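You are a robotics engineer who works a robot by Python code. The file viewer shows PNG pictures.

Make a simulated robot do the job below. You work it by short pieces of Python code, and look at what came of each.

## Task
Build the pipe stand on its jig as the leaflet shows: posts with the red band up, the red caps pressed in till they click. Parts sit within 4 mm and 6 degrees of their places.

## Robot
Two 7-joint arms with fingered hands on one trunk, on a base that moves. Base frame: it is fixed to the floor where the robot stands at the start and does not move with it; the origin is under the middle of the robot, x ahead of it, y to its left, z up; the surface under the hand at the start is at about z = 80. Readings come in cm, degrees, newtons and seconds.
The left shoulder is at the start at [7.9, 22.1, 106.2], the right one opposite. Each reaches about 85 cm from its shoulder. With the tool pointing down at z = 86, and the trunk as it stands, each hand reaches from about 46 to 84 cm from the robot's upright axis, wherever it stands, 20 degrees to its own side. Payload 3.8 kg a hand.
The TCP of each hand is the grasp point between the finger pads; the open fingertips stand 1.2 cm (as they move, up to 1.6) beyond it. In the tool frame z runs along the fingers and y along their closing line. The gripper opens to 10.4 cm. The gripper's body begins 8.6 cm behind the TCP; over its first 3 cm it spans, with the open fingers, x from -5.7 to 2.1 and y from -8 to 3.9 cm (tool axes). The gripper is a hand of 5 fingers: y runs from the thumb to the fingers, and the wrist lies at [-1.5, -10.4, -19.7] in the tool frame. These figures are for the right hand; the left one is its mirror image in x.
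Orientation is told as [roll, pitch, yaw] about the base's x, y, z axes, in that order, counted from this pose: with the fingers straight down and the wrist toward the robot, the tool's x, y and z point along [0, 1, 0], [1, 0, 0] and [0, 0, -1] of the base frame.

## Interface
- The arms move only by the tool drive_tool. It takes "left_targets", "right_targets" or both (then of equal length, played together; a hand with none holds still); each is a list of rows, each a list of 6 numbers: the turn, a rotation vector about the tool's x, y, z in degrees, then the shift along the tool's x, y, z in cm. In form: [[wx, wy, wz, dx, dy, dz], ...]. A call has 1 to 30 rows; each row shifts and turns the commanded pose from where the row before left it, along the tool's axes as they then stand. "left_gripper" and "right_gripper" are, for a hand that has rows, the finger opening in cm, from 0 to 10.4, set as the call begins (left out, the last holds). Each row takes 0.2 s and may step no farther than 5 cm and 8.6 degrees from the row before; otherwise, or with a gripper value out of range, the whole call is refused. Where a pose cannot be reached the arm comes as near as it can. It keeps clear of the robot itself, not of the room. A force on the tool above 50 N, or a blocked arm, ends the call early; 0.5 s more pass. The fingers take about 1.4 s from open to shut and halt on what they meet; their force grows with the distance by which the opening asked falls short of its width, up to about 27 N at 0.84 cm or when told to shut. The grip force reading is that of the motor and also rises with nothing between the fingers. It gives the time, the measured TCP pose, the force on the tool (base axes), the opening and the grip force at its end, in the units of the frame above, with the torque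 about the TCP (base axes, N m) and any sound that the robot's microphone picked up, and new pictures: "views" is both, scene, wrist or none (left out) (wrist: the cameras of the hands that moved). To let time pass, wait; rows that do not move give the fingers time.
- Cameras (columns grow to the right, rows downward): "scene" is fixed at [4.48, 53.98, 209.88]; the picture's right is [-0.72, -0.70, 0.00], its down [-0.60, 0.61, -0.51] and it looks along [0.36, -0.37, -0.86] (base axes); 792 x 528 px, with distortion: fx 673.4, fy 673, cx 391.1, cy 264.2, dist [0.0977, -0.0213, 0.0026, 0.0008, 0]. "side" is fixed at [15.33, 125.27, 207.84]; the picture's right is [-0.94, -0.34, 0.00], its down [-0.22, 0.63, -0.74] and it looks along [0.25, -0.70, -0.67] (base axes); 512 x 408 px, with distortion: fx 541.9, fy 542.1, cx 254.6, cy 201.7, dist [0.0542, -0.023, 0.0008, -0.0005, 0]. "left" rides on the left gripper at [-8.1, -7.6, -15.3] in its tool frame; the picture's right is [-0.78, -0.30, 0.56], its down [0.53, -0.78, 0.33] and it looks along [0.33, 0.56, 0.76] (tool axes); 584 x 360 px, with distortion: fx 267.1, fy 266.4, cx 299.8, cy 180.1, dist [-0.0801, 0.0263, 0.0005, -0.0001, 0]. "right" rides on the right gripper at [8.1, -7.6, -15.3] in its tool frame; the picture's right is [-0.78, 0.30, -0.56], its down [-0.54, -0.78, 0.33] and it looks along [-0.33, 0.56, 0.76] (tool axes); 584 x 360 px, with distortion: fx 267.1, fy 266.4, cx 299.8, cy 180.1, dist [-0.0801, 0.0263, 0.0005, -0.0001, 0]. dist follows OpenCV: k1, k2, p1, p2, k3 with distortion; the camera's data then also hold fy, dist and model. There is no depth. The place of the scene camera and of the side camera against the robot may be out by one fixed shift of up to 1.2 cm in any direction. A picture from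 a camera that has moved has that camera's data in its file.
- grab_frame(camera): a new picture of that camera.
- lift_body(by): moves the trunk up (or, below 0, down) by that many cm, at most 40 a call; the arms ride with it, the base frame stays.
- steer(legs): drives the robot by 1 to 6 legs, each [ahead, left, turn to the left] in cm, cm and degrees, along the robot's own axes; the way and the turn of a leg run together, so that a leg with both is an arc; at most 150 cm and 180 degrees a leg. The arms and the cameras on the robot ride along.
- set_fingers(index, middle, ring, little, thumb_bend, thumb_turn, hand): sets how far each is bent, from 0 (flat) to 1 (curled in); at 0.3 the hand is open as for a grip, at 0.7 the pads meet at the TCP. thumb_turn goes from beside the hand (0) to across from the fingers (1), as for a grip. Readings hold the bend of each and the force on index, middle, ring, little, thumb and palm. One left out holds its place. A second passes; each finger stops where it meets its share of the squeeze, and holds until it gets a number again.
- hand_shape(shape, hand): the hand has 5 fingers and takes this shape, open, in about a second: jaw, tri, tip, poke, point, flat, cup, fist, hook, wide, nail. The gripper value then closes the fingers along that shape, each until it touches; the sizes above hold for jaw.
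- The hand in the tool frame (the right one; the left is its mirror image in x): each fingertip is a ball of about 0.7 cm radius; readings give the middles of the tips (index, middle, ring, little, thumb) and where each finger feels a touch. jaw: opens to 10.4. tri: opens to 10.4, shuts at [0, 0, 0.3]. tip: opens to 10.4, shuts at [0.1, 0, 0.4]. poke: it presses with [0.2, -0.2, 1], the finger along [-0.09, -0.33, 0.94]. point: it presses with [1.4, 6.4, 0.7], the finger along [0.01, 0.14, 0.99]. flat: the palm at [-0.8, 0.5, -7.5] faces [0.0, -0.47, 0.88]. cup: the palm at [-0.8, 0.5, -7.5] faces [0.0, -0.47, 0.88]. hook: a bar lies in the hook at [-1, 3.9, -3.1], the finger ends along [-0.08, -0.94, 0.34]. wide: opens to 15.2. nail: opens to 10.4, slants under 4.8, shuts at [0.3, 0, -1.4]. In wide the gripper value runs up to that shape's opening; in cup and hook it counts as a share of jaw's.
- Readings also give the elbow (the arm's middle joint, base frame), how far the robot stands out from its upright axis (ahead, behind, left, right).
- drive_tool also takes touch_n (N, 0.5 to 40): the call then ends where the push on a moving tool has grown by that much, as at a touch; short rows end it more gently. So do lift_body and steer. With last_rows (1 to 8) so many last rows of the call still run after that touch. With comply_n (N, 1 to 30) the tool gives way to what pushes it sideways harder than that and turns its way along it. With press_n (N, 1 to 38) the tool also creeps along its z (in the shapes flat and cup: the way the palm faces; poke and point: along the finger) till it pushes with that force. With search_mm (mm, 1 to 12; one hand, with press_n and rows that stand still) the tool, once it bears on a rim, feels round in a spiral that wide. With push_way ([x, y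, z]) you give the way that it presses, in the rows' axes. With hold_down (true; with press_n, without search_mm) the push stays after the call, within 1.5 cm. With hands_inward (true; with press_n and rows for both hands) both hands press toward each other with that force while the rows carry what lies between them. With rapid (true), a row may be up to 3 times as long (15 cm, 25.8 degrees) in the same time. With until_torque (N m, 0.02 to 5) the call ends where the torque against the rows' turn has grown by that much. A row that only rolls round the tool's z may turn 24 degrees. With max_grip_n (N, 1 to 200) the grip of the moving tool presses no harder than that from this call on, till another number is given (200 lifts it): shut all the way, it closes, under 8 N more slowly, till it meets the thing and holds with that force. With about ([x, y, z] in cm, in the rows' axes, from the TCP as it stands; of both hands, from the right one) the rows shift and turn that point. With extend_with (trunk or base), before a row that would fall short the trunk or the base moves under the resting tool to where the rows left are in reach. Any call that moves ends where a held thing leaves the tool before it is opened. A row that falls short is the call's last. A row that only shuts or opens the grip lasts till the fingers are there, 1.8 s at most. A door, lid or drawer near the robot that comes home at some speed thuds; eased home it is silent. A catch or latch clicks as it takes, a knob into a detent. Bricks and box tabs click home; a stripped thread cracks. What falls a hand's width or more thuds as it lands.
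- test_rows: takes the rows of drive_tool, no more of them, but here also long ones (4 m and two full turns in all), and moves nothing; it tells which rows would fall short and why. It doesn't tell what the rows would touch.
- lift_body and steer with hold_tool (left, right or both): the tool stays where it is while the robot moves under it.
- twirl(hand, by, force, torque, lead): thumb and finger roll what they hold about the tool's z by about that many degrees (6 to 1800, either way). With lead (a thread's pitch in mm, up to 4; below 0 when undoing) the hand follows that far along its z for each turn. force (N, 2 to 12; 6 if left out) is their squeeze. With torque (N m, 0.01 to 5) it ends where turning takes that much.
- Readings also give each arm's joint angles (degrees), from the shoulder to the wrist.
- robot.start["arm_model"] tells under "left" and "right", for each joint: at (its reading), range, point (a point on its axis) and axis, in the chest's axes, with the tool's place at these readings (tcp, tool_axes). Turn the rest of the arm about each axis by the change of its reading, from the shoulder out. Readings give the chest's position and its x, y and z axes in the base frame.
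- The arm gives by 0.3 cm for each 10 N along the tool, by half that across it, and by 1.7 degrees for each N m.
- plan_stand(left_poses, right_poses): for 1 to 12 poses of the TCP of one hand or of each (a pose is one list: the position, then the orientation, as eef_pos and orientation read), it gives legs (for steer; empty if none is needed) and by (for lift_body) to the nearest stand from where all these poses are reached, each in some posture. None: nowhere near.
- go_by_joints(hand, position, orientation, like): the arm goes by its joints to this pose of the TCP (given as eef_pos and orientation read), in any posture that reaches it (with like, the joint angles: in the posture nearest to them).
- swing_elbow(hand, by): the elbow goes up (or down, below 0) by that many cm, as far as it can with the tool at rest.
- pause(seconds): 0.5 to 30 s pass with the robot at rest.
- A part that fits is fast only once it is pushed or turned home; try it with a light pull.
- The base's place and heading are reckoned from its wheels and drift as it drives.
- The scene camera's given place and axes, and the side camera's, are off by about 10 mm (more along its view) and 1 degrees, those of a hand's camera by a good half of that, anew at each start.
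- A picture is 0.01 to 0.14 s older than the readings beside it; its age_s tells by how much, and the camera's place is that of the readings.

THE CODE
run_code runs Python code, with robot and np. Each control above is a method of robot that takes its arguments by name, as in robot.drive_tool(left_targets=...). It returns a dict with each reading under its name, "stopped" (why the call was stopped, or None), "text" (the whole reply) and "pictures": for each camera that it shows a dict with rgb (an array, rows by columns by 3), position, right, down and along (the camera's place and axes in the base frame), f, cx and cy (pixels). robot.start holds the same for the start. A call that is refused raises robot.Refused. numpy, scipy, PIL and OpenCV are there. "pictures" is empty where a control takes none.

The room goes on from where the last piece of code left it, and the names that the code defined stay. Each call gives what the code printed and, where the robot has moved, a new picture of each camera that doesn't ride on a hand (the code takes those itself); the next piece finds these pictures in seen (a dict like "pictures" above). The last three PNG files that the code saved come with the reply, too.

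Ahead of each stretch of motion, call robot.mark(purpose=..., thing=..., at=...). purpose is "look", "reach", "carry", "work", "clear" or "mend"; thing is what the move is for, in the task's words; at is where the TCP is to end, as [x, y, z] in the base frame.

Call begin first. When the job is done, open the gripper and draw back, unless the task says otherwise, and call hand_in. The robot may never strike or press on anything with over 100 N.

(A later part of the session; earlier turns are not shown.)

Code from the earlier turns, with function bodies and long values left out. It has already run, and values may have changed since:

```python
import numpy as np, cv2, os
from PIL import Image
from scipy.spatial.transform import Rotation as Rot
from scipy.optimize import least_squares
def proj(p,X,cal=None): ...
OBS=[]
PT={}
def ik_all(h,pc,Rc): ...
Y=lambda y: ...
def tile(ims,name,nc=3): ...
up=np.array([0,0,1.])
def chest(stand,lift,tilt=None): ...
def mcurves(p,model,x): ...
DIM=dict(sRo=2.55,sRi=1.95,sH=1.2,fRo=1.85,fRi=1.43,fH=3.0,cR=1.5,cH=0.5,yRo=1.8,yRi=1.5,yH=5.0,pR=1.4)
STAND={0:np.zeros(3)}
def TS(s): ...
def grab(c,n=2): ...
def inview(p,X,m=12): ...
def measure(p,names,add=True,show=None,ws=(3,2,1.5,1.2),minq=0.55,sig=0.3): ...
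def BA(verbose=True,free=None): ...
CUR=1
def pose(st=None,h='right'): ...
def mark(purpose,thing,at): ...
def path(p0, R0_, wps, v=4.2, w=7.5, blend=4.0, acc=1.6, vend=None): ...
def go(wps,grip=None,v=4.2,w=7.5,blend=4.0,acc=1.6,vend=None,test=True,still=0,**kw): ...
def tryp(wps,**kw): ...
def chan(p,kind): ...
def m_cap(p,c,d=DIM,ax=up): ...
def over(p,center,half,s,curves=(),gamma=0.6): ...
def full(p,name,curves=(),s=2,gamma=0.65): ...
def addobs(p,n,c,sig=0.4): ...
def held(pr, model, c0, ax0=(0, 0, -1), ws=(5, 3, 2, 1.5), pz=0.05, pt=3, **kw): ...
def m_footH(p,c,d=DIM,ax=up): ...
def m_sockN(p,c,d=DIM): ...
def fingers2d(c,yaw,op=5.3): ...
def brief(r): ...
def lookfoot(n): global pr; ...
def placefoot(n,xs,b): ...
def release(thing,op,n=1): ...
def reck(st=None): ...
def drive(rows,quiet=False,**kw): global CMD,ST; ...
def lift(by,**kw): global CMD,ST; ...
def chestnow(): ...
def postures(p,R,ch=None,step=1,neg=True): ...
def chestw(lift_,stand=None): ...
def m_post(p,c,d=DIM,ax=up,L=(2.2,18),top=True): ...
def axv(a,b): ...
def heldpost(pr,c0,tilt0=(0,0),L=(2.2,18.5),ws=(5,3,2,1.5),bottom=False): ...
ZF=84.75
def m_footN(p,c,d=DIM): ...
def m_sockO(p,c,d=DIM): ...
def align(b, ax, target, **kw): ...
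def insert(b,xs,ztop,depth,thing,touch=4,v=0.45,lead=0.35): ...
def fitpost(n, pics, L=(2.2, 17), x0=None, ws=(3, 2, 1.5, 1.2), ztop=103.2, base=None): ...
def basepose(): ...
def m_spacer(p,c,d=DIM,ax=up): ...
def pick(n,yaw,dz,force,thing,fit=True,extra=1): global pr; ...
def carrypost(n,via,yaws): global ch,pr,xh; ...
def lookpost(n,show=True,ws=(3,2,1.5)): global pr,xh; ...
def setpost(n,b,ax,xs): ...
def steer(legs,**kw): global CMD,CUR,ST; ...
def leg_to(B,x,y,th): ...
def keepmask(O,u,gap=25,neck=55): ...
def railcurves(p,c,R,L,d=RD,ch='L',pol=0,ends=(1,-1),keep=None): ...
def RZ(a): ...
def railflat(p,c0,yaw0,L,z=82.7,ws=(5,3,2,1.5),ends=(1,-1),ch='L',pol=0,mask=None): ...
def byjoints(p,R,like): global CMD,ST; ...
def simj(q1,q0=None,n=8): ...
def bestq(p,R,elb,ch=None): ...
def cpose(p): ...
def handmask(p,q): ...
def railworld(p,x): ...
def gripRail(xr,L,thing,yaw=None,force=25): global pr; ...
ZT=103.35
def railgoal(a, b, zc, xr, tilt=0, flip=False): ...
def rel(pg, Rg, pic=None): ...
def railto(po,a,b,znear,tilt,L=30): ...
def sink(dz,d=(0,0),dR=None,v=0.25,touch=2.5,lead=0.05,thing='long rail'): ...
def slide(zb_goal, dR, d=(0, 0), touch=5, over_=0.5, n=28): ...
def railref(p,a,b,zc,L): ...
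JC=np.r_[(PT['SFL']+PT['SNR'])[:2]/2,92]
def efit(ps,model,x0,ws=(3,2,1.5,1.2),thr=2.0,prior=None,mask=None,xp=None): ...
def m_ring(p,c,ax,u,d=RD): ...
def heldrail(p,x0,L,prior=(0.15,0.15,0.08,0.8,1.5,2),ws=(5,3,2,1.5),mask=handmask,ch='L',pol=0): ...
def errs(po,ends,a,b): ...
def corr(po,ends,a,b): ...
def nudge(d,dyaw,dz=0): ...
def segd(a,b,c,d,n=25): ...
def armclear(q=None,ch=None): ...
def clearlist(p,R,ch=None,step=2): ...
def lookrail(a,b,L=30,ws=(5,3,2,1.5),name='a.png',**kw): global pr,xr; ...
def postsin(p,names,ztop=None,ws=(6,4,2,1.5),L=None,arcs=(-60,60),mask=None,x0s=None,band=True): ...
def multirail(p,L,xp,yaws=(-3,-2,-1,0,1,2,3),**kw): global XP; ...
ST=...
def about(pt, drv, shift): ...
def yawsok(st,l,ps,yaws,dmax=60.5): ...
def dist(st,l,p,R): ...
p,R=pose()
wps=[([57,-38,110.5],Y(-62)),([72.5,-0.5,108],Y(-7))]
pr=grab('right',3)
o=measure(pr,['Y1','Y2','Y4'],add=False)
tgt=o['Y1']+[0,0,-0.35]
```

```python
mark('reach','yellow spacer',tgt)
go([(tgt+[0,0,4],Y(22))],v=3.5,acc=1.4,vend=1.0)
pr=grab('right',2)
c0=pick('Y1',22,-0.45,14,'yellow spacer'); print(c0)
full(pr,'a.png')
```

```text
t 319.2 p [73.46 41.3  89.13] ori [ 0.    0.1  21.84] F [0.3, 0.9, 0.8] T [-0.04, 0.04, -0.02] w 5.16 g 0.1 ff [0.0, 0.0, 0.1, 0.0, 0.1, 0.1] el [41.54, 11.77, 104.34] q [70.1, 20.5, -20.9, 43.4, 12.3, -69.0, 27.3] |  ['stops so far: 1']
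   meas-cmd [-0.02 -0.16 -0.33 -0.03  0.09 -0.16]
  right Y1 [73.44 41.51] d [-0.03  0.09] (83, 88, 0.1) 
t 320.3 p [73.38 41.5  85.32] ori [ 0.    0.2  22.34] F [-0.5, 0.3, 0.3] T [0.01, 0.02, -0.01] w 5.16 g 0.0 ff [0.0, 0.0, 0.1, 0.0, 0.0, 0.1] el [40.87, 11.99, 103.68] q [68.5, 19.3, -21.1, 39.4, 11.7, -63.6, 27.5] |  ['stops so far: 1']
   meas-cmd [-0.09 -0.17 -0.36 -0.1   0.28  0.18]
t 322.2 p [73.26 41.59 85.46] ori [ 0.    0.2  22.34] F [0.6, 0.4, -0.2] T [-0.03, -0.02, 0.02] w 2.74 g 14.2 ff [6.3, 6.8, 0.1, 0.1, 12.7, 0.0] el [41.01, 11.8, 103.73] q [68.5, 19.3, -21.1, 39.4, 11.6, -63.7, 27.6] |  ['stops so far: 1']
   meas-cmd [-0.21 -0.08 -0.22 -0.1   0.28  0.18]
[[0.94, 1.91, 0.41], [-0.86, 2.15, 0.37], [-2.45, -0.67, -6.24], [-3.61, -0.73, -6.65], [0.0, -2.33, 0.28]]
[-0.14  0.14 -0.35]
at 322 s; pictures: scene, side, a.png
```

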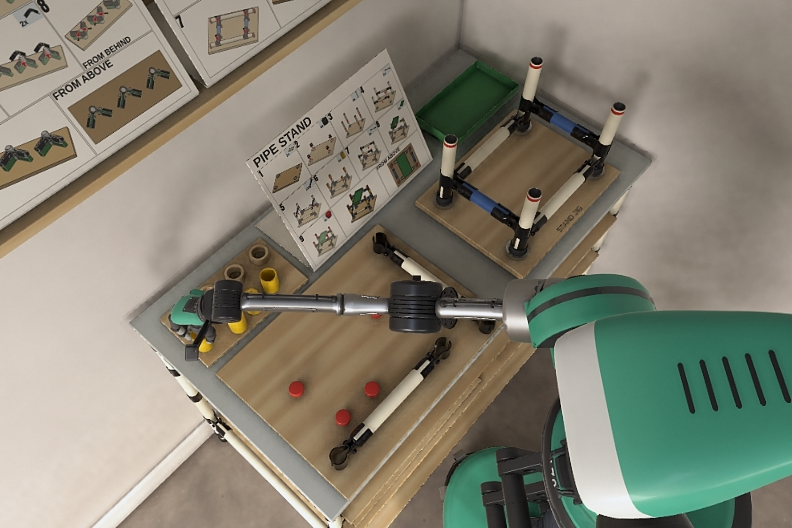

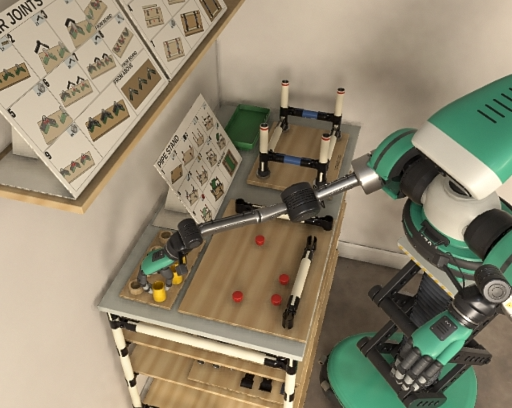

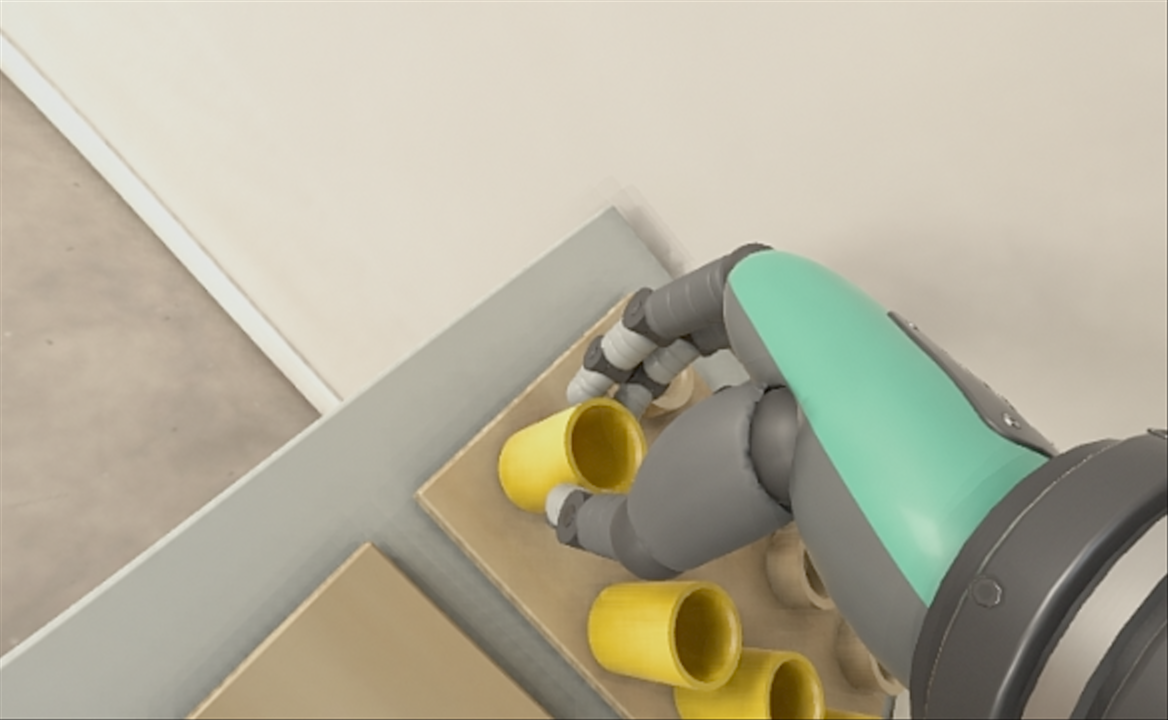

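```python
xs_,(c,ax),cv=held(pr,m_spacer,c0,mask=handmask); print(xs_,efit.q)
for n,y in (('SFL',-20),('SFL',10),('SFL',40),('SFR',-30)):
    for z in (110.5,97.5):
        print(n,y,z); clearlist(np.r_[PT[n][:2],z],Y(y),step=2)
```

```text
[ 0.1  -0.   -0.34 -0.88 -1.16] (37, 88, 0.11)
SFL -20 110.5
 d 41.9
    [-61  55 107 107  60 -99  37] [ 28 -28 111] clear 7.9
    [ -43   58   99  107   51 -107   32] [ 31 -26 107] clear 3.7
    [ -24   58   89  107   41 -113   26] [ 33 -23 104] clear 0.0
    [  76   31   60  107  -47 -110  -41] [ 45   5 108] clear 17.7
    [  86   26   61  107  -56 -103  -47] [ 45   8 111] clear 20.3
    [ 96  22  64 107 -65 -95 -51] [ 45  11 115] clear 21.5
    [105  17  67 107 -73 -86 -54] [ 44  12 120] clear 21.5
    [115  14  71 107 -80 -78 -57] [ 42  13 124] clear 21.5
SFL -20 97.5
 d 39.1
    [-66  44  89 113  57 -78  46] [ 23 -29 110] clear 5.6
    [-51  43  84 113  50 -85  40] [ 24 -28 105] clear 3.2
    [-37  42  81 113  43 -92  33] [ 25 -25 101] clear 0.6
    [-23  40  77 113  35 -98  26] [ 27 -22  97] clear -1.8
    [ -10   37   75  113   26 -103   18] [ 29 -18  94] clear -2.2
    [   2   35   73  113   16 -107    8] [ 31 -14  93] clear -0.1
    [  14   32   73  113    6 -108   -1] [ 33 -10  92] clear 2.5
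    [  26   28   73  113   -5 -109  -11] [35 -5 92] clear 5.0
    [  37   25   73  113  -15 -107  -21] [38 -1 94] clear 7.3
    [  48   22   75  113  -25 -104  -30] [39  3 96] clear 9.1
    [ 59  20  77 113 -34 -99 -39] [41  7 99] clear 10.1
    [ 70  18  79 113 -42 -93 -46] [ 42  10 103] clear 10.1
    [ 81  16  82 113 -49 -86 -53] [ 43  12 107] clear 10.1
    [ 92  15  85 113 -56 -79 -59] [ 43  13 112] clear 10.1
    [103  14  88 113 -62 -71 -64] [ 43  14 117] clear 10.1
    [113  14  91 113 -67 -62 -68] [ 42  13 122] clear 10.1
SFL 10 110.5
 d 44.6
    [-59  54 109 100  76 -92   5] [ 27 -28 110] clear 8.2
    [ -43   56  103  100   68 -100    3] [ 30 -26 107] clear 4.3
    [ -25   58   95  100   58 -108   -1] [ 33 -23 104] clear 0.6
    [  95   32   64  100  -52 -113  -75] [ 46   5 115] clear 19.7
    [ 105   28   67  100  -62 -105  -80] [ 46   7 119] clear 21.4
    [115  25  69 100 -71 -97 -83] [ 44   8 124] clear 21.5
SFL 10 97.5
 d 42.0
    [-61  42  90 106  75 -70   6] [ 22 -29 108] clear 6.2
    [-48  41  87 106  68 -79   3] [ 23 -27 104] clear 3.9
    [-35  41  85 106  61 -87  -1] [ 25 -25 100] clear 1.5
    [-21  40  83 106  53 -95  -6] [ 27 -22  97] clear -1.2
    [  -9   38   82  106   44 -102  -12] [ 29 -18  95] clear -3.8
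    [   4   37   80  106   34 -107  -20] [ 32 -14  93] clear -2.7
    [  16   35   80  106   24 -112  -28] [ 35 -10  93] clear -0.1
    [  28   33   79  106   12 -115  -37] [37 -6 94] clear 2.5
    [  57   29   81  106  -18 -113  -62] [ 42   3 100] clear 7.9
    [  68   27   82  106  -29 -110  -71] [ 44   5 103] clear 9.5
    [  80   26   84  106  -39 -105  -79] [ 45   7 108] clear 10.1
    [ 91  25  85 106 -49 -98 -86] [ 45   8 112] clear 10.1
    [102  24  87 106 -57 -91 -91] [ 45   9 117] clear 10.1
    [113  24  89 106 -64 -83 -96] [ 45   8 122] clear 10.1
SFL 40 110.5
 d 49.4
    [-61  58 111  86  93 -95 -27] [ 29 -28 111] clear 7.3
    [ -45   60  105   86   84 -102  -27] [ 31 -26 109] clear 3.6
    [ -28   62   98   86   75 -110  -29] [ 34 -24 106] clear 0.0
    [ 118   34   69   86  -70 -113 -105] [ 45   3 124] clear 21.5
SFL 40 97.5
 d 47.0
    [-65  46  91  93  99 -73 -33] [ 24 -29 110] clear 8.1
    [-52  46  89  93  90 -81 -33] [ 25 -28 106] clear 6.0
    [-39  46  88  93  81 -89 -33] [ 27 -26 103] clear 3.6
    [-26  46  86  93  72 -97 -35] [ 28 -23 100] clear 1.0
    [ -13   45   84   93   63 -105  -38] [ 31 -20  98] clear -1.5
    [   0   44   83   93   53 -112  -43] [ 33 -17  96] clear -4.2
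    [  94   35   86   93  -52 -112 -110] [ 47   4 114] clear 10.1
    [ 105   34   87   93  -63 -105 -114] [ 46   4 118] clear 10.1
    [ 116   34   89   93  -72  -97 -118] [ 46   3 122] clear 10.1
SFR -30 110.5
 d 60.7
    [-21  86 142  37 -10 -87 -24] [ 38 -21 116] clear 3.8
    [ 53  88  79  37 -21 -86 -28] [ 39 -20 117] clear 4.2
    [110  85  33  37 -32 -84 -31] [ 40 -20 118] clear 5.1
SFR -30 97.5
 d 58.8
    [119  73  78  49 -72 -62 -51] [ 43 -15 118] clear 6.2
    [-60  56 103  49  60 -68   0] [ 29 -27 110] clear 7.1
    [-50  58 106  49  50 -71  -3] [ 30 -27 109] clear 5.3
    [-41  59 108  49  40 -75  -7] [ 31 -26 107] clear 3.3
    [-31  61 110  49  29 -77 -11] [ 33 -24 106] clear 1.3
    [-20  63 112  49  19 -79 -15] [ 34 -23 106] clear -0.7
    [ -9  65 113  49   9 -81 -20] [ 36 -22 106] clear -2.4
    [  3  67 113  49  -1 -81 -25] [ 37 -20 106] clear -3.7
    [ 16  69 111  49 -11 -80 -29] [ 39 -19 107] clear -4.1
    [ 30  71 108  49 -22 -79 -34] [ 40 -18 108] clear -3.2
    [ 46  72 104  49 -32 -77 -38] [ 41 -17 110] clear -1.6
    [ 64  73  98  49 -42 -74 -42] [ 42 -16 112] clear 0.3
    [ 82  74  91  49 -52 -71 -46] [ 43 -16 114] clear 2.3
    [101  73  84  49 -62 -67 -48] [ 43 -15 116] clear 4.3
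at 322 s; pictures: none, as the robot has not moved
```

```python
def heldw(pic,model,x0,ws=(5,3,2,1.5),pz=0.05,pt=3,mask=handmask):
    t,R=cpose(pic)
    def cw(x): return t+R@x[:3],R@Rot.from_rotvec([x[3],x[4],0],degrees=True).apply([0,0,-1.])
    mod=lambda q,x:model(q,cw(x)[0],ax=cw(x)[1])
    x=efit(pic,mod,x0,ws=ws,prior=[1,1,pz,pt,pt],mask=mask); return x,cw(x),mcurves(pic,mod,x)
ZLOW=ZF+8.2
def lookspacer(n,band=True,name='a.png'):
    global pr,xs_
    pr=grab('right',3); xs_,(c,ax),cv=heldw(pr,m_spacer,xs_); b=c-DIM['yH']*ax; print('spacer in tool',xs_,efit.q)
    po,cvp=postsin(pr,(n,),band=band)
    print(' bottom',b,'shift needed',po[n][:2]-b[:2],'tilt',np.degrees(ax[:2]))
    Image.fromarray(over(pr,b,(70,60),6,cv+cvp,gamma=0.6)).save(name)
    return po[n],b,ax
def spacerto(P,b,ax,z,extra=(0,0)):
    t,Rc=cpose(pr); p,R=pose(); D=Rot.from_rotvec(np.cross(ax,up)).as_matrix()
    return p+(np.r_[P[:2]+np.array(extra),z]+D@(t-b)-t),D@R
p,R=pose(); S=PT['SFL']; Rg=Y(-10); pg=np.r_[S[:2],111.0]-Rg@np.r_[xs_[:2],0]
mark('carry','yellow spacer',np.r_[pg[:2],97.5])
go([(p+[-0.3,-0.3,8],None),([66,12,110],Y(8)),(pg,Rg)],acc=1.2,vend=1.0,blend=6)
print(armclear())
P,b,ax=lookspacer('SFL')
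```

```text
t 326.9 p [ 64.19  -3.39 111.44] ori [ 0.   -0.5  -1.06] F [0.2, 0.3, 0.5] T [0.03, 0.02, -0.02] w 2.74 g 14.3 ff [6.6, 6.8, 0.0, 0.1, 12.8, 0.0] el [37.3, -19.77, 105.23] q [-2.4, 65.6, 60.0, 112.5, 47.9, -113.5, 31.9] | stopped in row 18 (right hand): the arm was blocked (forearm on something outside); the co ['the right forearm leant on something, up to 58 N', 'hardest press of base, trunk or arm so far: 55 N', 'stops so far: 2']
[15.65 31.78 -4.38 23.83]
spacer in tool [-0.05  0.02 -0.34 -0.26 -1.02] (38, 88, 0.1)
 post SFL [ 61.97 -20.8 ] off [-1.05 -0.87] tilt [-0.01  0.27] (74, 76, 0.12)
 bottom [ 64.18  -3.37 106.68] shift needed [ -2.21 -17.43] tilt [-0.81  0.9 ]
at 327 s; hardest press of base, trunk or arm so far: 55 N; pictures: scene, side, a.png
```

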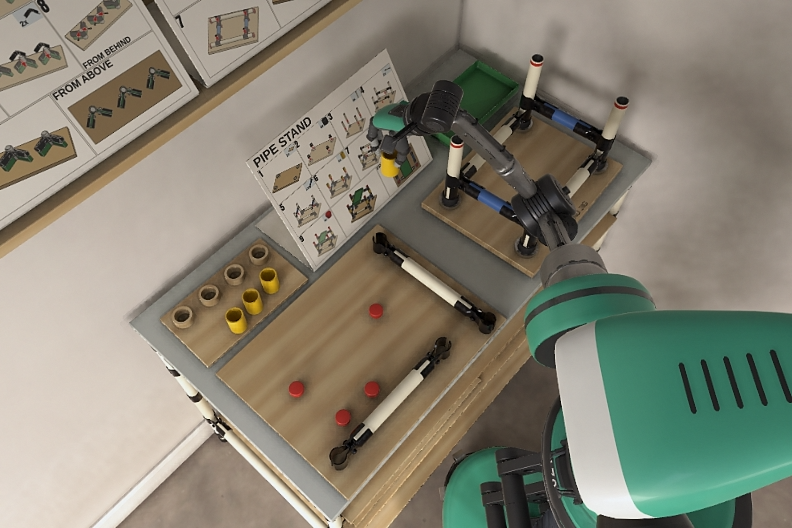

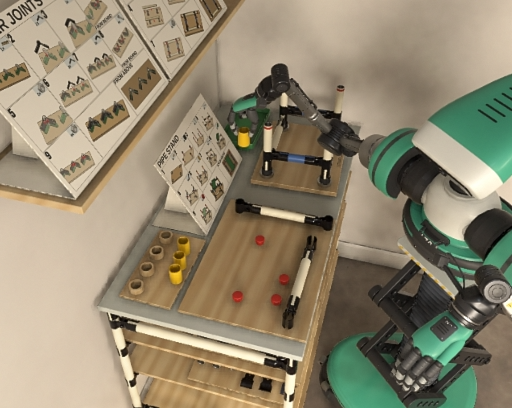

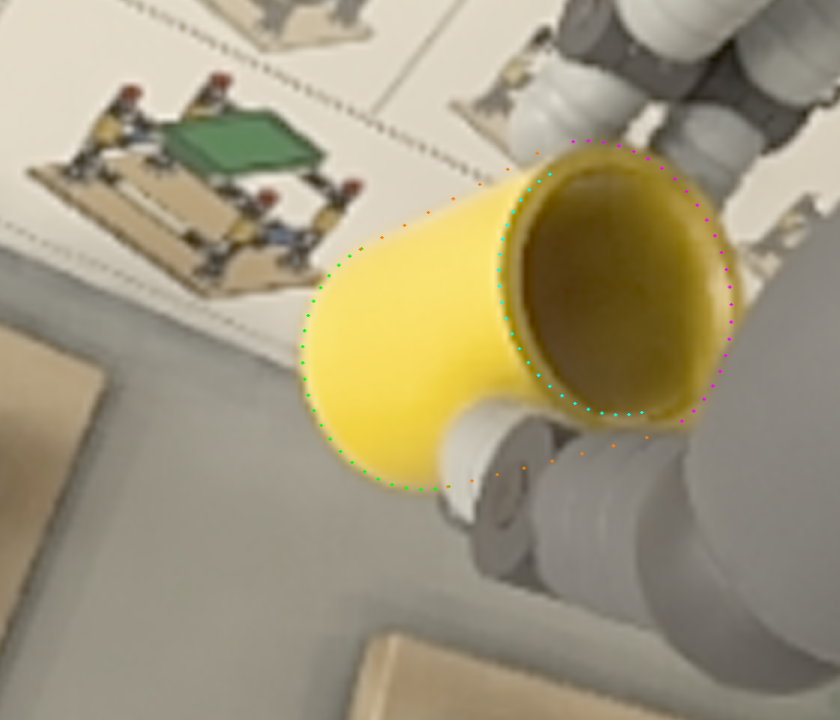

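```python
print(ST['text'])
ps=grab('scene',3); pd=grab('side',3)
cv=[np.array([np.r_[PT[n][:2],z] for z in np.arange(83,103.5,1.0)]) for n in ('SFL','SFR','SNL','SNR')]
tile([over(ps,[50,-30,95],(130,130),3.2,cv),over(pd,[50,-30,95],(80,80),5.2,cv)],'a.png')
full(pr,'b.png',cv)
```

```text
t: 326.9
left_eef_pos: [5.7, 57.6, 110.37]
left_orientation: [-0.2, 0.1, 47.2]
left_wrist_force: [0.4, -0.1, -0.8]
left_ft_torque: [0.01, -0.01, -0.04]
left_width: 10.38
left_grasp_force: 0.0
left_shape: jaw
left_bend: [0.3, 0.3, 0.3, 0.3, 0.3, 0.97]
left_finger forces: [0.1, 0.0, 0.1, 0.1, 0.0, 0.0]
left_fingertips: [[-0.55, 5.8, 0.28], [1.1, 5.85, 0.37], [2.8, 5.95, -0.03], [4.3, 5.65, -1.9], [0.01, -5.94, 0.17]]
left_joint angles: [54.2, 66.7, -10.1, 134.7, 73.5, -106.0, 46.4]
left_elbow: [-27.22, 54.75, 109.14]
right_eef_pos: [63.86, -5.35, 111.44]
right_orientation: [0.0, -0.5, -3.1]
right_wrist_force: [0.2, 0.3, 0.5]
right_ft_torque: [0.03, 0.02, -0.02]
right_width: 2.74
right_grasp_force: 14.3
right_shape: tri
right_bend: [0.61, 0.6, 1.0, 1.0, 0.58, 1.0]
right_finger forces: [6.6, 6.8, 0.0, 0.1, 12.8, 0.0]
right_fingertips: [[0.94, 1.91, 0.41], [-0.95, 2.0, 0.4], [-2.5, -0.51, -6.48], [-3.63, -0.62, -7.0], [0.13, -2.33, 0.38]]
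right_touch: [[0.7, 1.5, 0.41], [-0.8, 1.58, 0.42], -, -, [0.0, -1.73, 0.33]]
right_joint angles: [-2.4, 65.6, 60.0, 112.5, 47.9, -113.5, 31.9]
right_elbow: [37.3, -19.77, 105.23]
right joints allow a turn about the tool's z of: [20.0, -110.0]
the right forearm leant on something, up to 58 N
trunk travel left (down, up): [-23.0, 22.6]
robot x, y, heading: [-2.21, 10.53, 47.4]
stands out: [47.8, 36.2, 56.6, 64.9]
chest position: [-1.52, 11.08, 115.76]
chest axes: [[0.6714, 0.7288, -0.1347], [-0.7355, 0.6775, -0.0002], [0.0912, 0.0992, 0.9909]]
hardest press of base, trunk or arm so far: 55 N
stops so far: 2
stopped in row 18 (right hand): the arm was blocked (forearm on something outside); the commanded pose is now the measured one
at 327 s; hardest press of base, trunk or arm so far: 55 N; pictures: a.png, b.png
```

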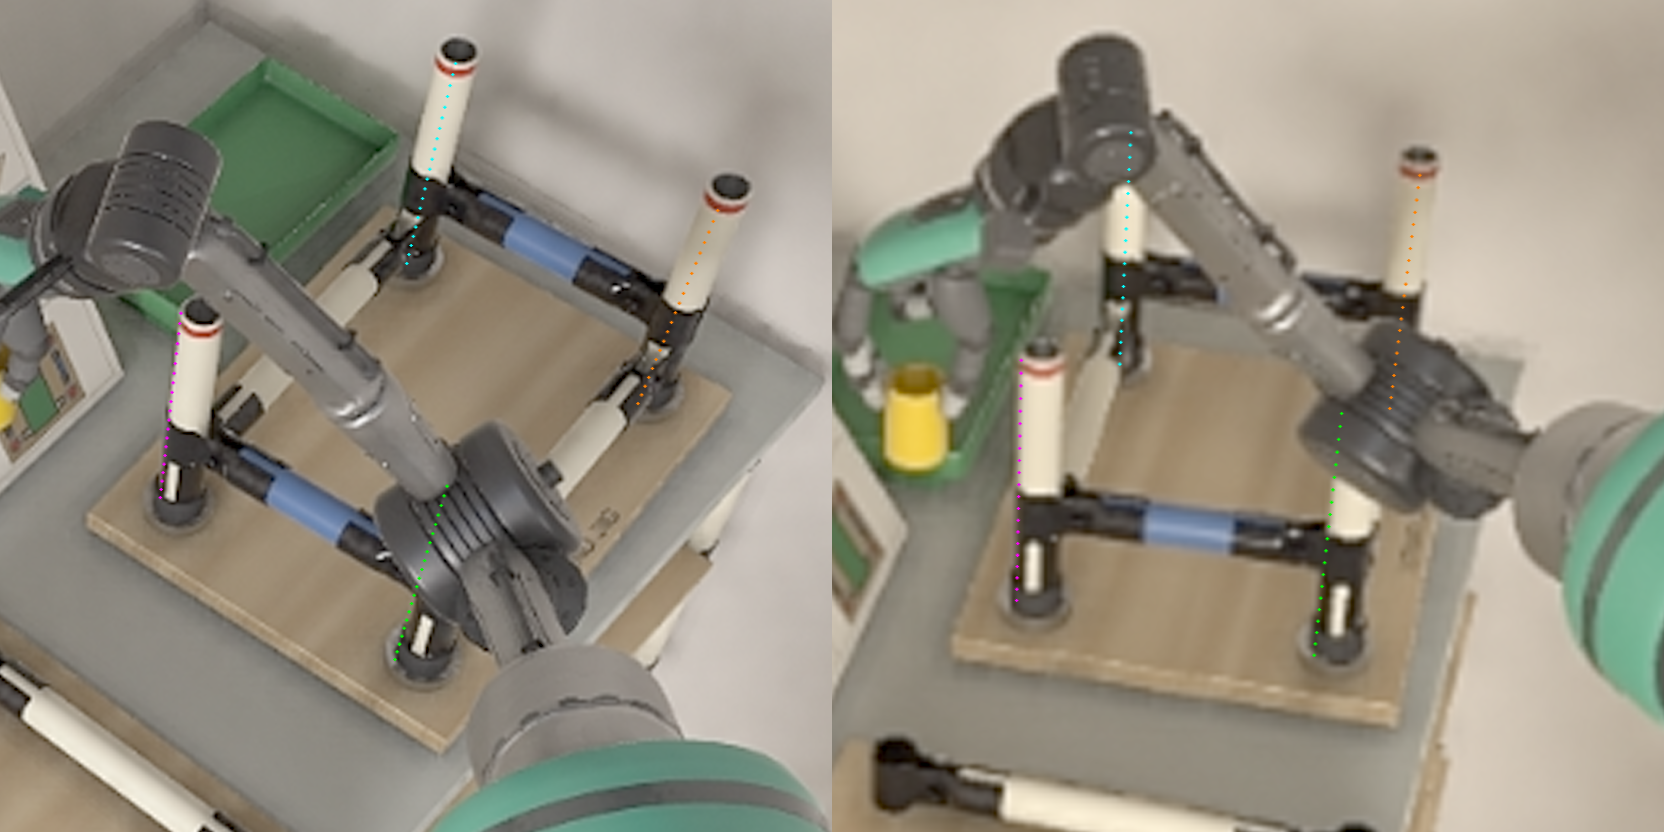

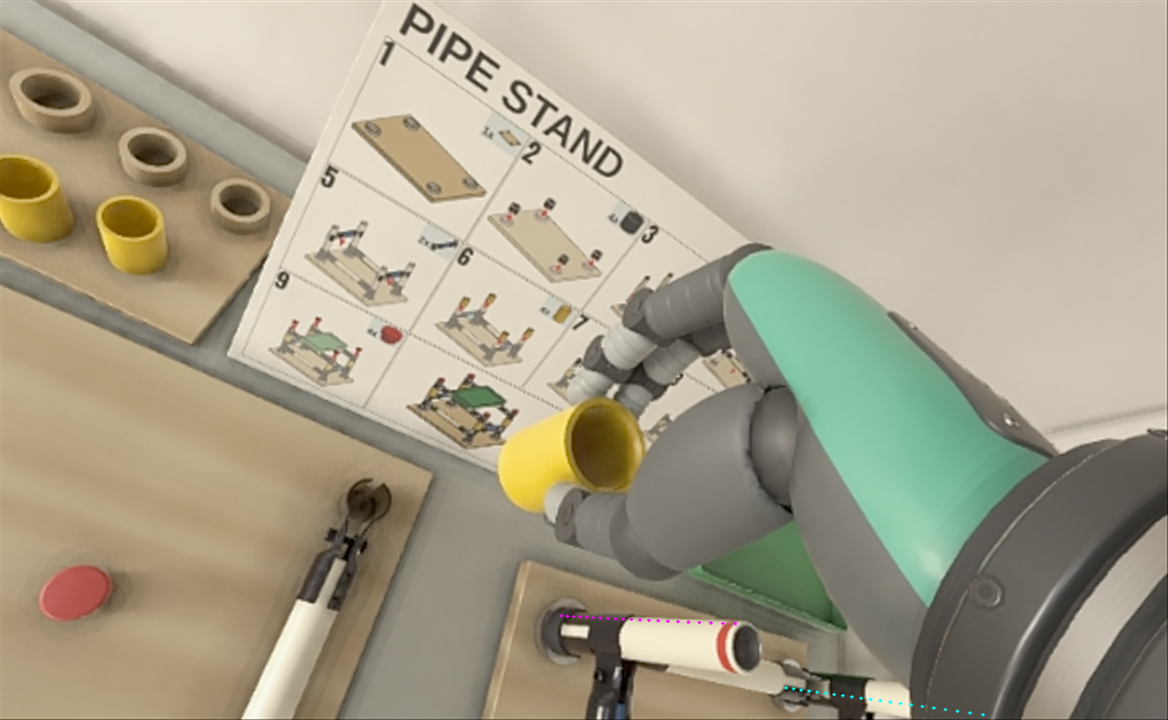

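```python
def worst(st,l,p,R,qmax6=115):
    ch=chest(st,l); Rc,tc=ch; r=ik_all('right',Rc.T@(np.array(p)-tc),Rc.T@R)
    if r is None: return None
    Q,el,mg,d=r; ok=np.where((mg>-1)&(Q[:,5]<0)&(Q[:,1]<100))[0]
    if not len(ok): return None
    ew=el@Rc.T+tc
    return round(min(armclear(Q[i],ch).min() for i in ok),1),round(ew[ok,2].min()),len(ok),round(d,1)
B=basepose(); print(B)
for st in (B,(-2.5,9.6,30),(-2.5,9.6,21)):
  for l in (20,25,30):
    print(np.round(st),l,' | '.join('%s %s %s'%(n,worst(st,l,np.r_[PT[n][:2]-1,111],Y(y)),worst(st,l,np.r_[PT[n][:2]-1,97.5],Y(y))) for n,y in (('SFL',-10),('SFR',-35),('SNL',30),('SNR',-20))).replace('np.float64',''))
```

```text
[-2.4  10.12 49.44]
[-2. 10. 49.] 20 SFL ((4.2), 105, 42, (40.2)) ((2.0), 101, 44, (41.5)) | SFR ((6.9), 118, 36, (58.2)) ((3.3), 113, 41, (59.1)) | SNL ((18.0), 105, 18, (31.1)) ((10.5), 99, 25, (32.7)) | SNR ((4.4), 111, 32, (50.0)) ((2.1), 106, 34, (51.1))
[-2. 10. 49.] 25 SFL ((7.7), 108, 42, (40.3)) ((4.0), 105, 45, (43.2)) | SFR ((9.6), 121, 37, (58.1)) ((7.5), 118, 48, (60.2)) | SNL ((19.1), 107, 21, (31.0)) ((10.6), 104, 29, (34.6)) | SNR ((6.9), 113, 33, (49.8)) ((5.4), 110, 37, (52.2))
[-2. 10. 49.] 30 SFL ((10.8), 112, 43, (40.9)) ((5.8), 110, 45, (45.2)) | SFR ((12.9), 124, 39, (58.5)) ((10.4), 124, 49, (61.7)) | SNL ((19.6), 110, 23, (31.7)) ((10.4), 109, 40, (37.2)) | SNR ((9.9), 116, 34, (50.3)) ((9.0), 114, 25, (53.9))
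[-2. 10. 30.] 20 SFL ((5.3), 107, 47, (43.4)) ((2.0), 102, 49, (44.6)) | SFR ((8.6), 118, 51, (58.3)) ((5.4), 113, 54, (59.2)) | SNL ((18.3), 104, 23, (30.6)) ((10.3), 99, 35, (32.3)) | SNR ((5.2), 109, 39, (47.2)) ((3.8), 104, 42, (48.3))
[-2. 10. 30.] 25 SFL ((8.7), 110, 48, (43.7)) ((4.0), 106, 48, (46.3)) | SFR ((11.4), 121, 54, (58.4)) ((9.7), 118, 49, (60.4)) | SNL ((18.8), 106, 26, (30.7)) ((10.8), 104, 45, (34.4)) | SNR ((7.9), 112, 40, (47.2)) ((7.1), 108, 43, (49.7))
[-2. 10. 30.] 30 SFL ((11.3), 113, 50, (44.2)) ((5.8), 111, 47, (48.3)) | SFR ((14.6), 124, 58, (58.8)) ((10.4), 125, 49, (61.9)) | SNL ((19.2), 109, 30, (31.4)) ((11.0), 109, 42, (36.9)) | SNR ((10.9), 115, 41, (47.7)) ((10.5), 112, 44, (51.5))
[-2. 10. 21.] 20 SFL ((6.7), 108, 46, (46.0)) ((2.4), 103, 45, (47.1)) | SFR ((11.4), 120, 48, (59.7)) ((8.4), 116, 48, (60.5)) | SNL ((18.5), 104, 25, (32.0)) ((10.4), 99, 42, (33.5)) | SNR ((6.8), 109, 42, (47.4)) ((5.7), 104, 45, (48.5))
[-2. 10. 21.] 25 SFL ((9.6), 111, 46, (46.2)) ((4.4), 108, 46, (48.8)) | SFR ((14.3), 123, 48, (59.8)) ((10.4), 122, 49, (61.8)) | SNL ((18.9), 106, 30, (32.1)) ((11.0), 104, 47, (35.7)) | SNR ((9.6), 112, 43, (47.4)) ((8.9), 108, 47, (49.9))
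[-2. 10. 21.] 30 SFL ((12.3), 114, 46, (46.7)) ((6.1), 112, 47, (50.6)) | SFR ((17.5), 127, 49, (60.2)) None | SNL ((19.3), 109, 35, (32.8)) ((11.0), 109, 47, (38.1)) | SNR ((12.5), 115, 44, (47.9)) ((10.6), 113, 48, (51.7))
at 327 s; hardest press of base, trunk or arm so far: 55 N; pictures: none, as the robot has not moved
```

```python
p,R=pose(); mark('mend','yellow spacer',p+[0,0,8])
lift(8); print(armclear()); print([l for l in ST['text'].split('\n') if 'lean' in l or 'stop' in l])
lift(9,hold_tool='right'); print(armclear()); print([l for l in ST['text'].split('\n') if 'lean' in l or 'stop' in l])
pr=grab('right',3); ps=grab('scene',3); pd=grab('side',3)
full(pr,'b.png')
```

```text
t 328.5 p [ 64.18  -3.29 119.32] ori [ 0.   -0.4  -1.06] F [-0.2, -0.4, 0.5] T [0.02, -0.02, 0.0] w 2.75 g 14.4 ff [6.4, 7.3, 0.1, 0.0, 12.9, 0.0] el [37.66, -18.55, 111.89] q [7.9, 63.0, 47.0, 110.3, 40.7, -115.2, 29.4] |  ['hardest press of base, trunk or arm so far: 55 N', 'stops so far: 2']
chest [-3.16, 9.55, 124.02] [-31.0, 14.6]
[17.2  33.66  1.26 26.21]
['stops so far: 2']
t 330.6 p [ 64.2   -3.41 119.28] ori [ 0.   -0.4  -1.06] F [0.3, -0.5, -0.7] T [0.0, 0.01, 0.01] w 2.75 g 14.2 ff [6.3, 7.3, 0.1, 0.1, 12.9, 0.1] el [33.29, -18.71, 115.97] q [-2.3, 50.1, 46.1, 114.1, 32.1, -105.9, 27.9] |  ['hardest press of base, trunk or arm so far: 55 N', 'stops so far: 2']
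chest [-3.96, 8.56, 133.08] [-40.0, 5.6]
[22.37 37.06  5.86 27.87]
['stops so far: 2']
at 331 s; hardest press of base, trunk or arm so far: 55 N; pictures: scene, side, b.png
```

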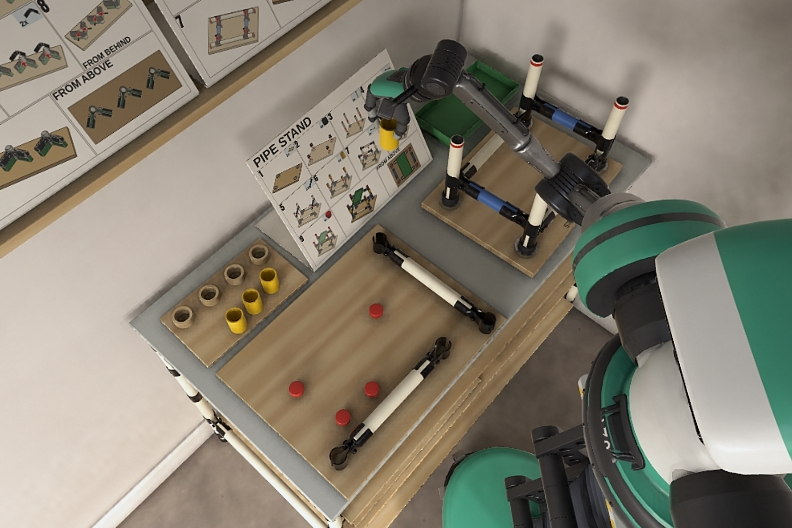

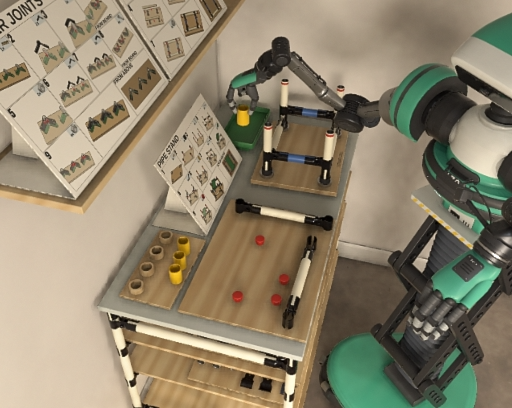

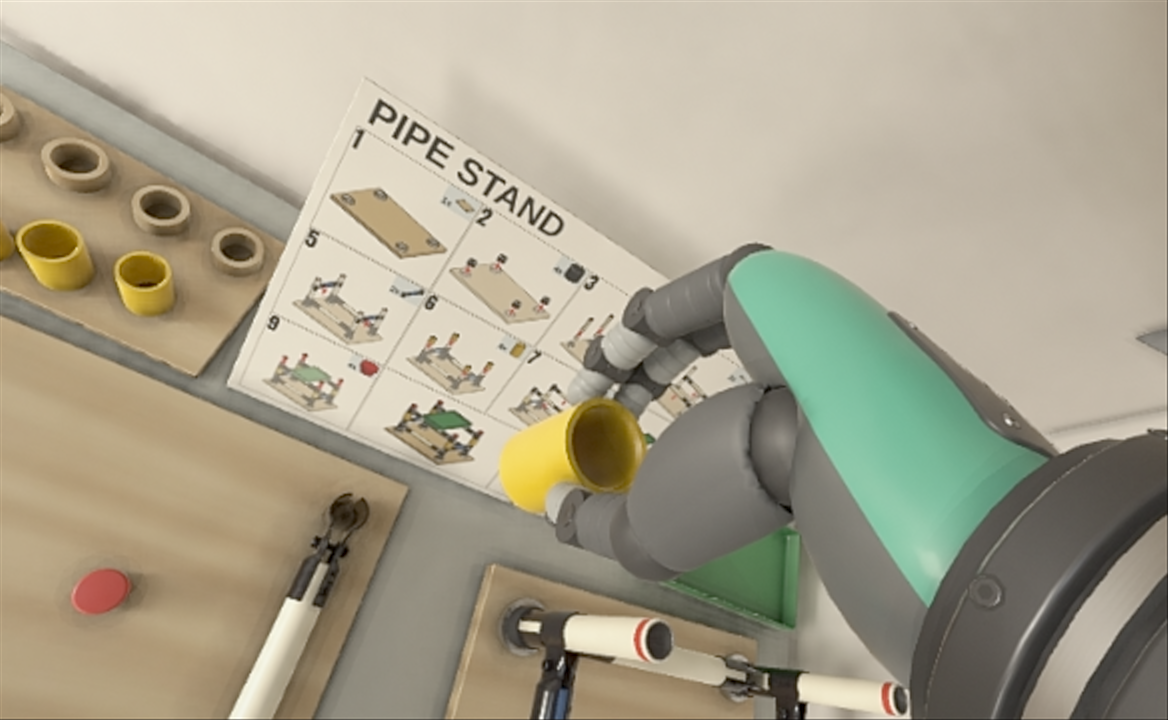

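```python
print(JC)
S0={n:PT[n].copy() for n in ('SFL','SFR','SNL','SNR')}; C0=np.mean([S0[n][:2] for n in S0],0)
def jigxy(x,n): return C0+x[:2]+RZ(x[2])[:2,:2]@(S0[n][:2]-C0)
def jigmod(names):
    def mod(p,x):
        m=[]
        for n in names:
            c=np.r_[jigxy(x,n),ZT]
            if inview(p,c): m+=m_post(p,c,DIM,up,L=(2.0,9.5))
        return m
    return mod
for pics,names in (([ps],('SFL','SFR','SNR')),([pd],('SFL','SNL','SNR')),([pr],('SFL','SFR'))):
    x=efit(pics,jigmod(names),[-0.7,-1,2],ws=(4,3,2,1.5,1.2)); print(pics[0]['cam'],x,efit.q,[np.round(jigxy(x,n),2) for n in S0])
tile([over(ps,[50,-30,95],(130,130),3.2,mcurves(ps,jigmod(S0),x)),over(pd,[50,-30,95],(80,80),5.2,mcurves(pd,jigmod(S0),x))],'a.png')
```

```text
[ 53.49 -35.57  92.  ]
scene [-0.27 -1.39  2.92] (193, 264, 0.3) [array([ 61.93, -20.85]), array([ 65.36, -50.67]), array([ 41.08, -23.25]), array([ 44.51, -53.08])]
side [-0.25 -1.67  2.8 ] (136, 264, 0.32) [array([ 62.  , -21.15]), array([ 65.36, -50.97]), array([ 41.14, -23.51]), array([ 44.5 , -53.34])]
right [-0.6  -1.26  1.93] (77, 88, 0.15) [array([ 61.88, -20.87]), array([ 64.79, -50.74]), array([ 40.99, -22.91]), array([ 43.9 , -52.79])]
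at 331 s; hardest press of base, trunk or arm so far: 55 N; pictures: a.png
```

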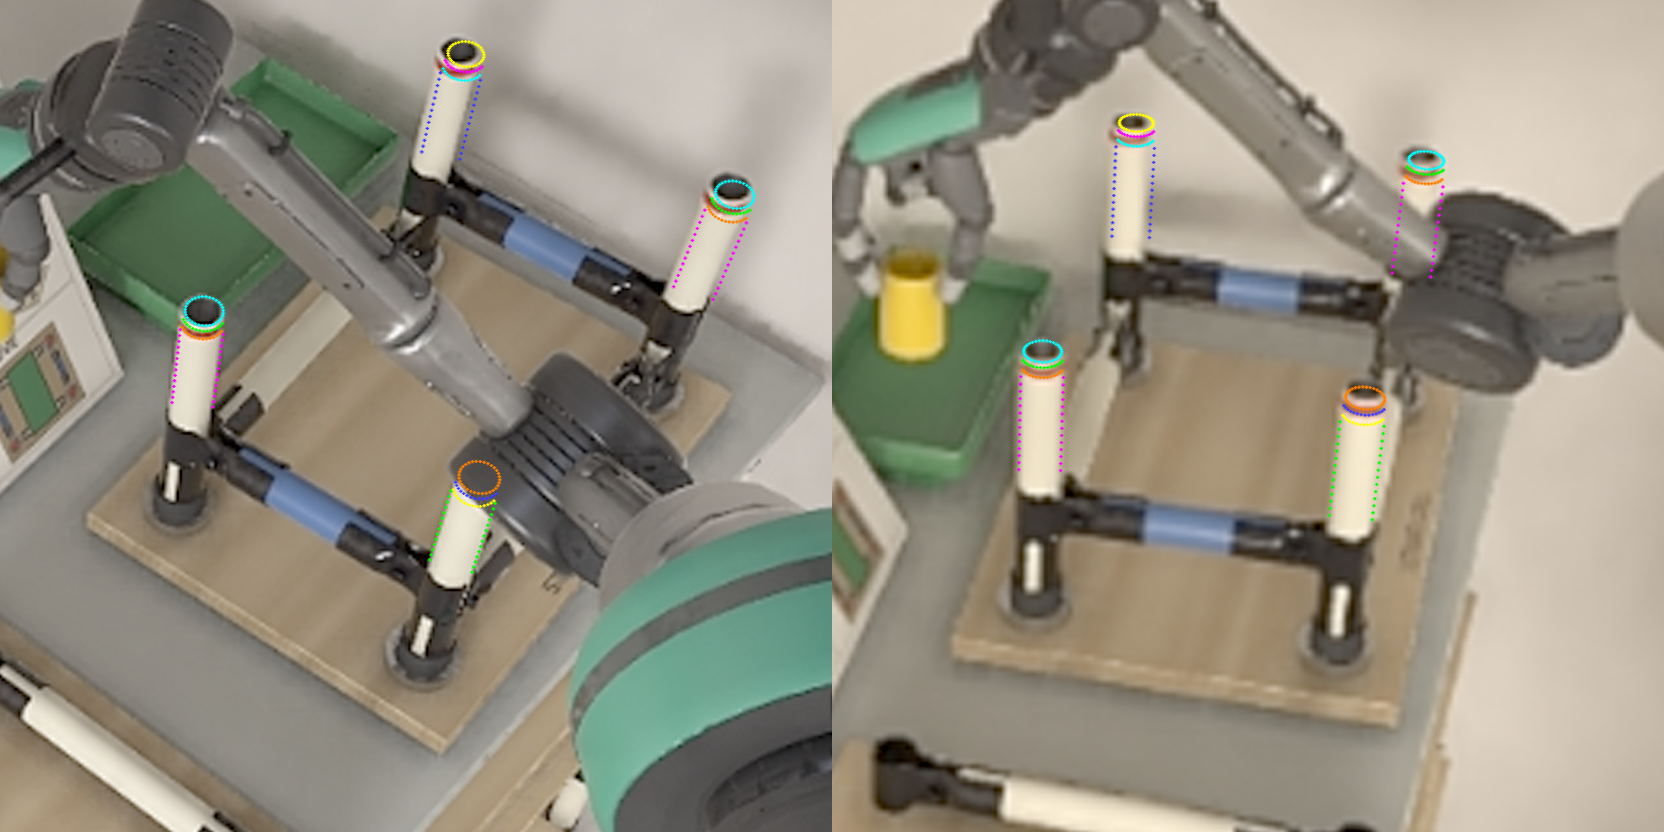

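```python
xj=efit([ps],jigmod(('SFL','SFR','SNR')),[-0.27,-1.39,2.92],ws=(2,1.5,1.2))
for n in S0: PT[n]=np.r_[jigxy(xj,n),S0[n][2]]
JC=np.r_[np.mean([PT[n][:2] for n in S0],0),92]; JYAW=np.degrees(np.arctan2(*(PT['SFL']-PT['SNL'])[1::-1])); print(JC,JYAW)
def reloc(pairs,prior=(0.5,0.5,1.5)):
    # pairs of (measured, mapped) world points; corrects the present stand only
    s0=STAND[CUR].copy(); Rz,t=TS(s0); raw=[Rz.T@(np.r_[m[:2],0]-t) for m,_ in pairs]; b0=np.array(basepose()); braw=Rz.T@(np.r_[b0[:2],0]-t)
    def res(s):
        R2,t2=TS(s); return np.r_[np.ravel([((R2@r+t2)[:2]-w[:2])/0.1 for r,(_,w) in zip(raw,pairs)]),((R2@braw+t2)[:2]-b0[:2])/np.array(prior[:2]),(s[2]-s0[2])/prior[2]]
    s=least_squares(res,s0); STAND[CUR]=s.x; print('reloc',b0,'->',basepose(),'res',np.round(s.fun[:-3]*0.1,2))
o=measure(pr,['Y2','Y3','Y4','C4'],add=False,ws=(5,3,2,1.5),minq=0.4)
po,cv=postsin(pr,('SFL','SFR'))
reloc([(o[n],PT[n]) for n in o]+[(po[n],PT[n]) for n in po])
def worstnow(p,R,ch=None):
    ch=ch or chestnow(); Rc,tc=ch; r=ik_all('right',Rc.T@(np.array(p)-tc),Rc.T@R)
    if r is None: return np.nan
    Q,el,mg,d=r; ok=np.where((mg>-1)&(Q[:,5]<0)&(Q[:,1]<100))[0]
    return min(armclear(Q[i],ch).min() for i in ok[::2]) if len(ok) else np.nan
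def safe(wps,start=None,ch=None,**kw):
    p,R=start or pose(); c=np.array([worstnow(*q,ch) for q in path(p,R,wps,**kw)]); print('worst elbow clearance',np.round(c,0).astype(int).tolist()); return np.nanmin(c)
S=PT['SFL']; Rg=Y(-15); pg=np.r_[S[:2],111.0]-Rg@np.r_[xs_[:2],0]
safe([(pg,Rg),(pg-[0,0,13.5],None)])
```

```text
[ 53.22 -36.96  92.  ] 6.570922876774958
  right Y3 [72.83 28.73] d [-0.05 -0.18] (77, 88, 0.19) 
  right Y4 [74.23 23.  ] d [-0.04 -0.14] (84, 88, 0.2) 
  right C4 [53.24 11.51] d [-0.05 -0.17] (44, 48, 0.1) 
 post SFL [ 61.91 -20.89] off [-0.02 -0.04] tilt [ 0.34 -0.06] (70, 76, 0.1)
 post SFR [ 65.24 -50.92] off [-0.11 -0.25] tilt [-0.    0.14] (53, 76, 0.21)
reloc [-2.39 10.17 49.54] -> [-2.35 10.28 49.58] res [-0.01 -0.02 -0.01  0.02 -0.   -0.02  0.05  0.11 -0.02 -0.1 ]
worst elbow clearance [6, 6, 6, 7, 8, 8, 8, 7, 5, 5]
at 331 s; hardest press of base, trunk or arm so far: 55 N; pictures: none, as the robot has not moved
```

```python
pg=np.r_[S[:2],110.3]-Rg@np.r_[xs_[:2],0]
mark('carry','yellow spacer',np.r_[pg[:2],97.5])
go([(pg+[0.2,2,1.5],Y(-13)),(pg,Rg)],v=3.5,acc=1.2,vend=0.8,blend=3)
print(armclear())
P,b,ax=lookspacer('SFL')
```

```text
t 333.6 p [ 61.84 -20.82 110.22] ori [ -0.    -0.2  -14.92] F [0.0, 0.6, 0.2] T [0.01, 0.02, -0.01] w 2.61 g 13.8 ff [6.7, 7.5, 0.0, 0.1, 13.1, 0.0] el [23.89, -20.03, 110.49] q [-17.0, 31.7, 70.7, 111.9, 25.3, -94.6, 13.8] |  ['hardest press of base, trunk or arm so far: 55 N', 'stops so far: 2']
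   meas-cmd [-0.09 -0.02 -0.08 -0.06 -0.19  0.08]
[21.2  35.96  8.87 30.63]
spacer in tool [-0.07  0.03 -0.34  0.56 -2.85] (38, 88, 0.11)
 post SFL [ 62.11 -20.6 ] off [0.17 0.25] tilt [ 0.19 -0.06] (69, 76, 0.12)
 bottom [ 61.85 -21.06 105.49] shift needed [0.26 0.46] tilt [0.98 2.73]
at 334 s; hardest press of base, trunk or arm so far: 55 N; pictures: scene, side, a.png
```

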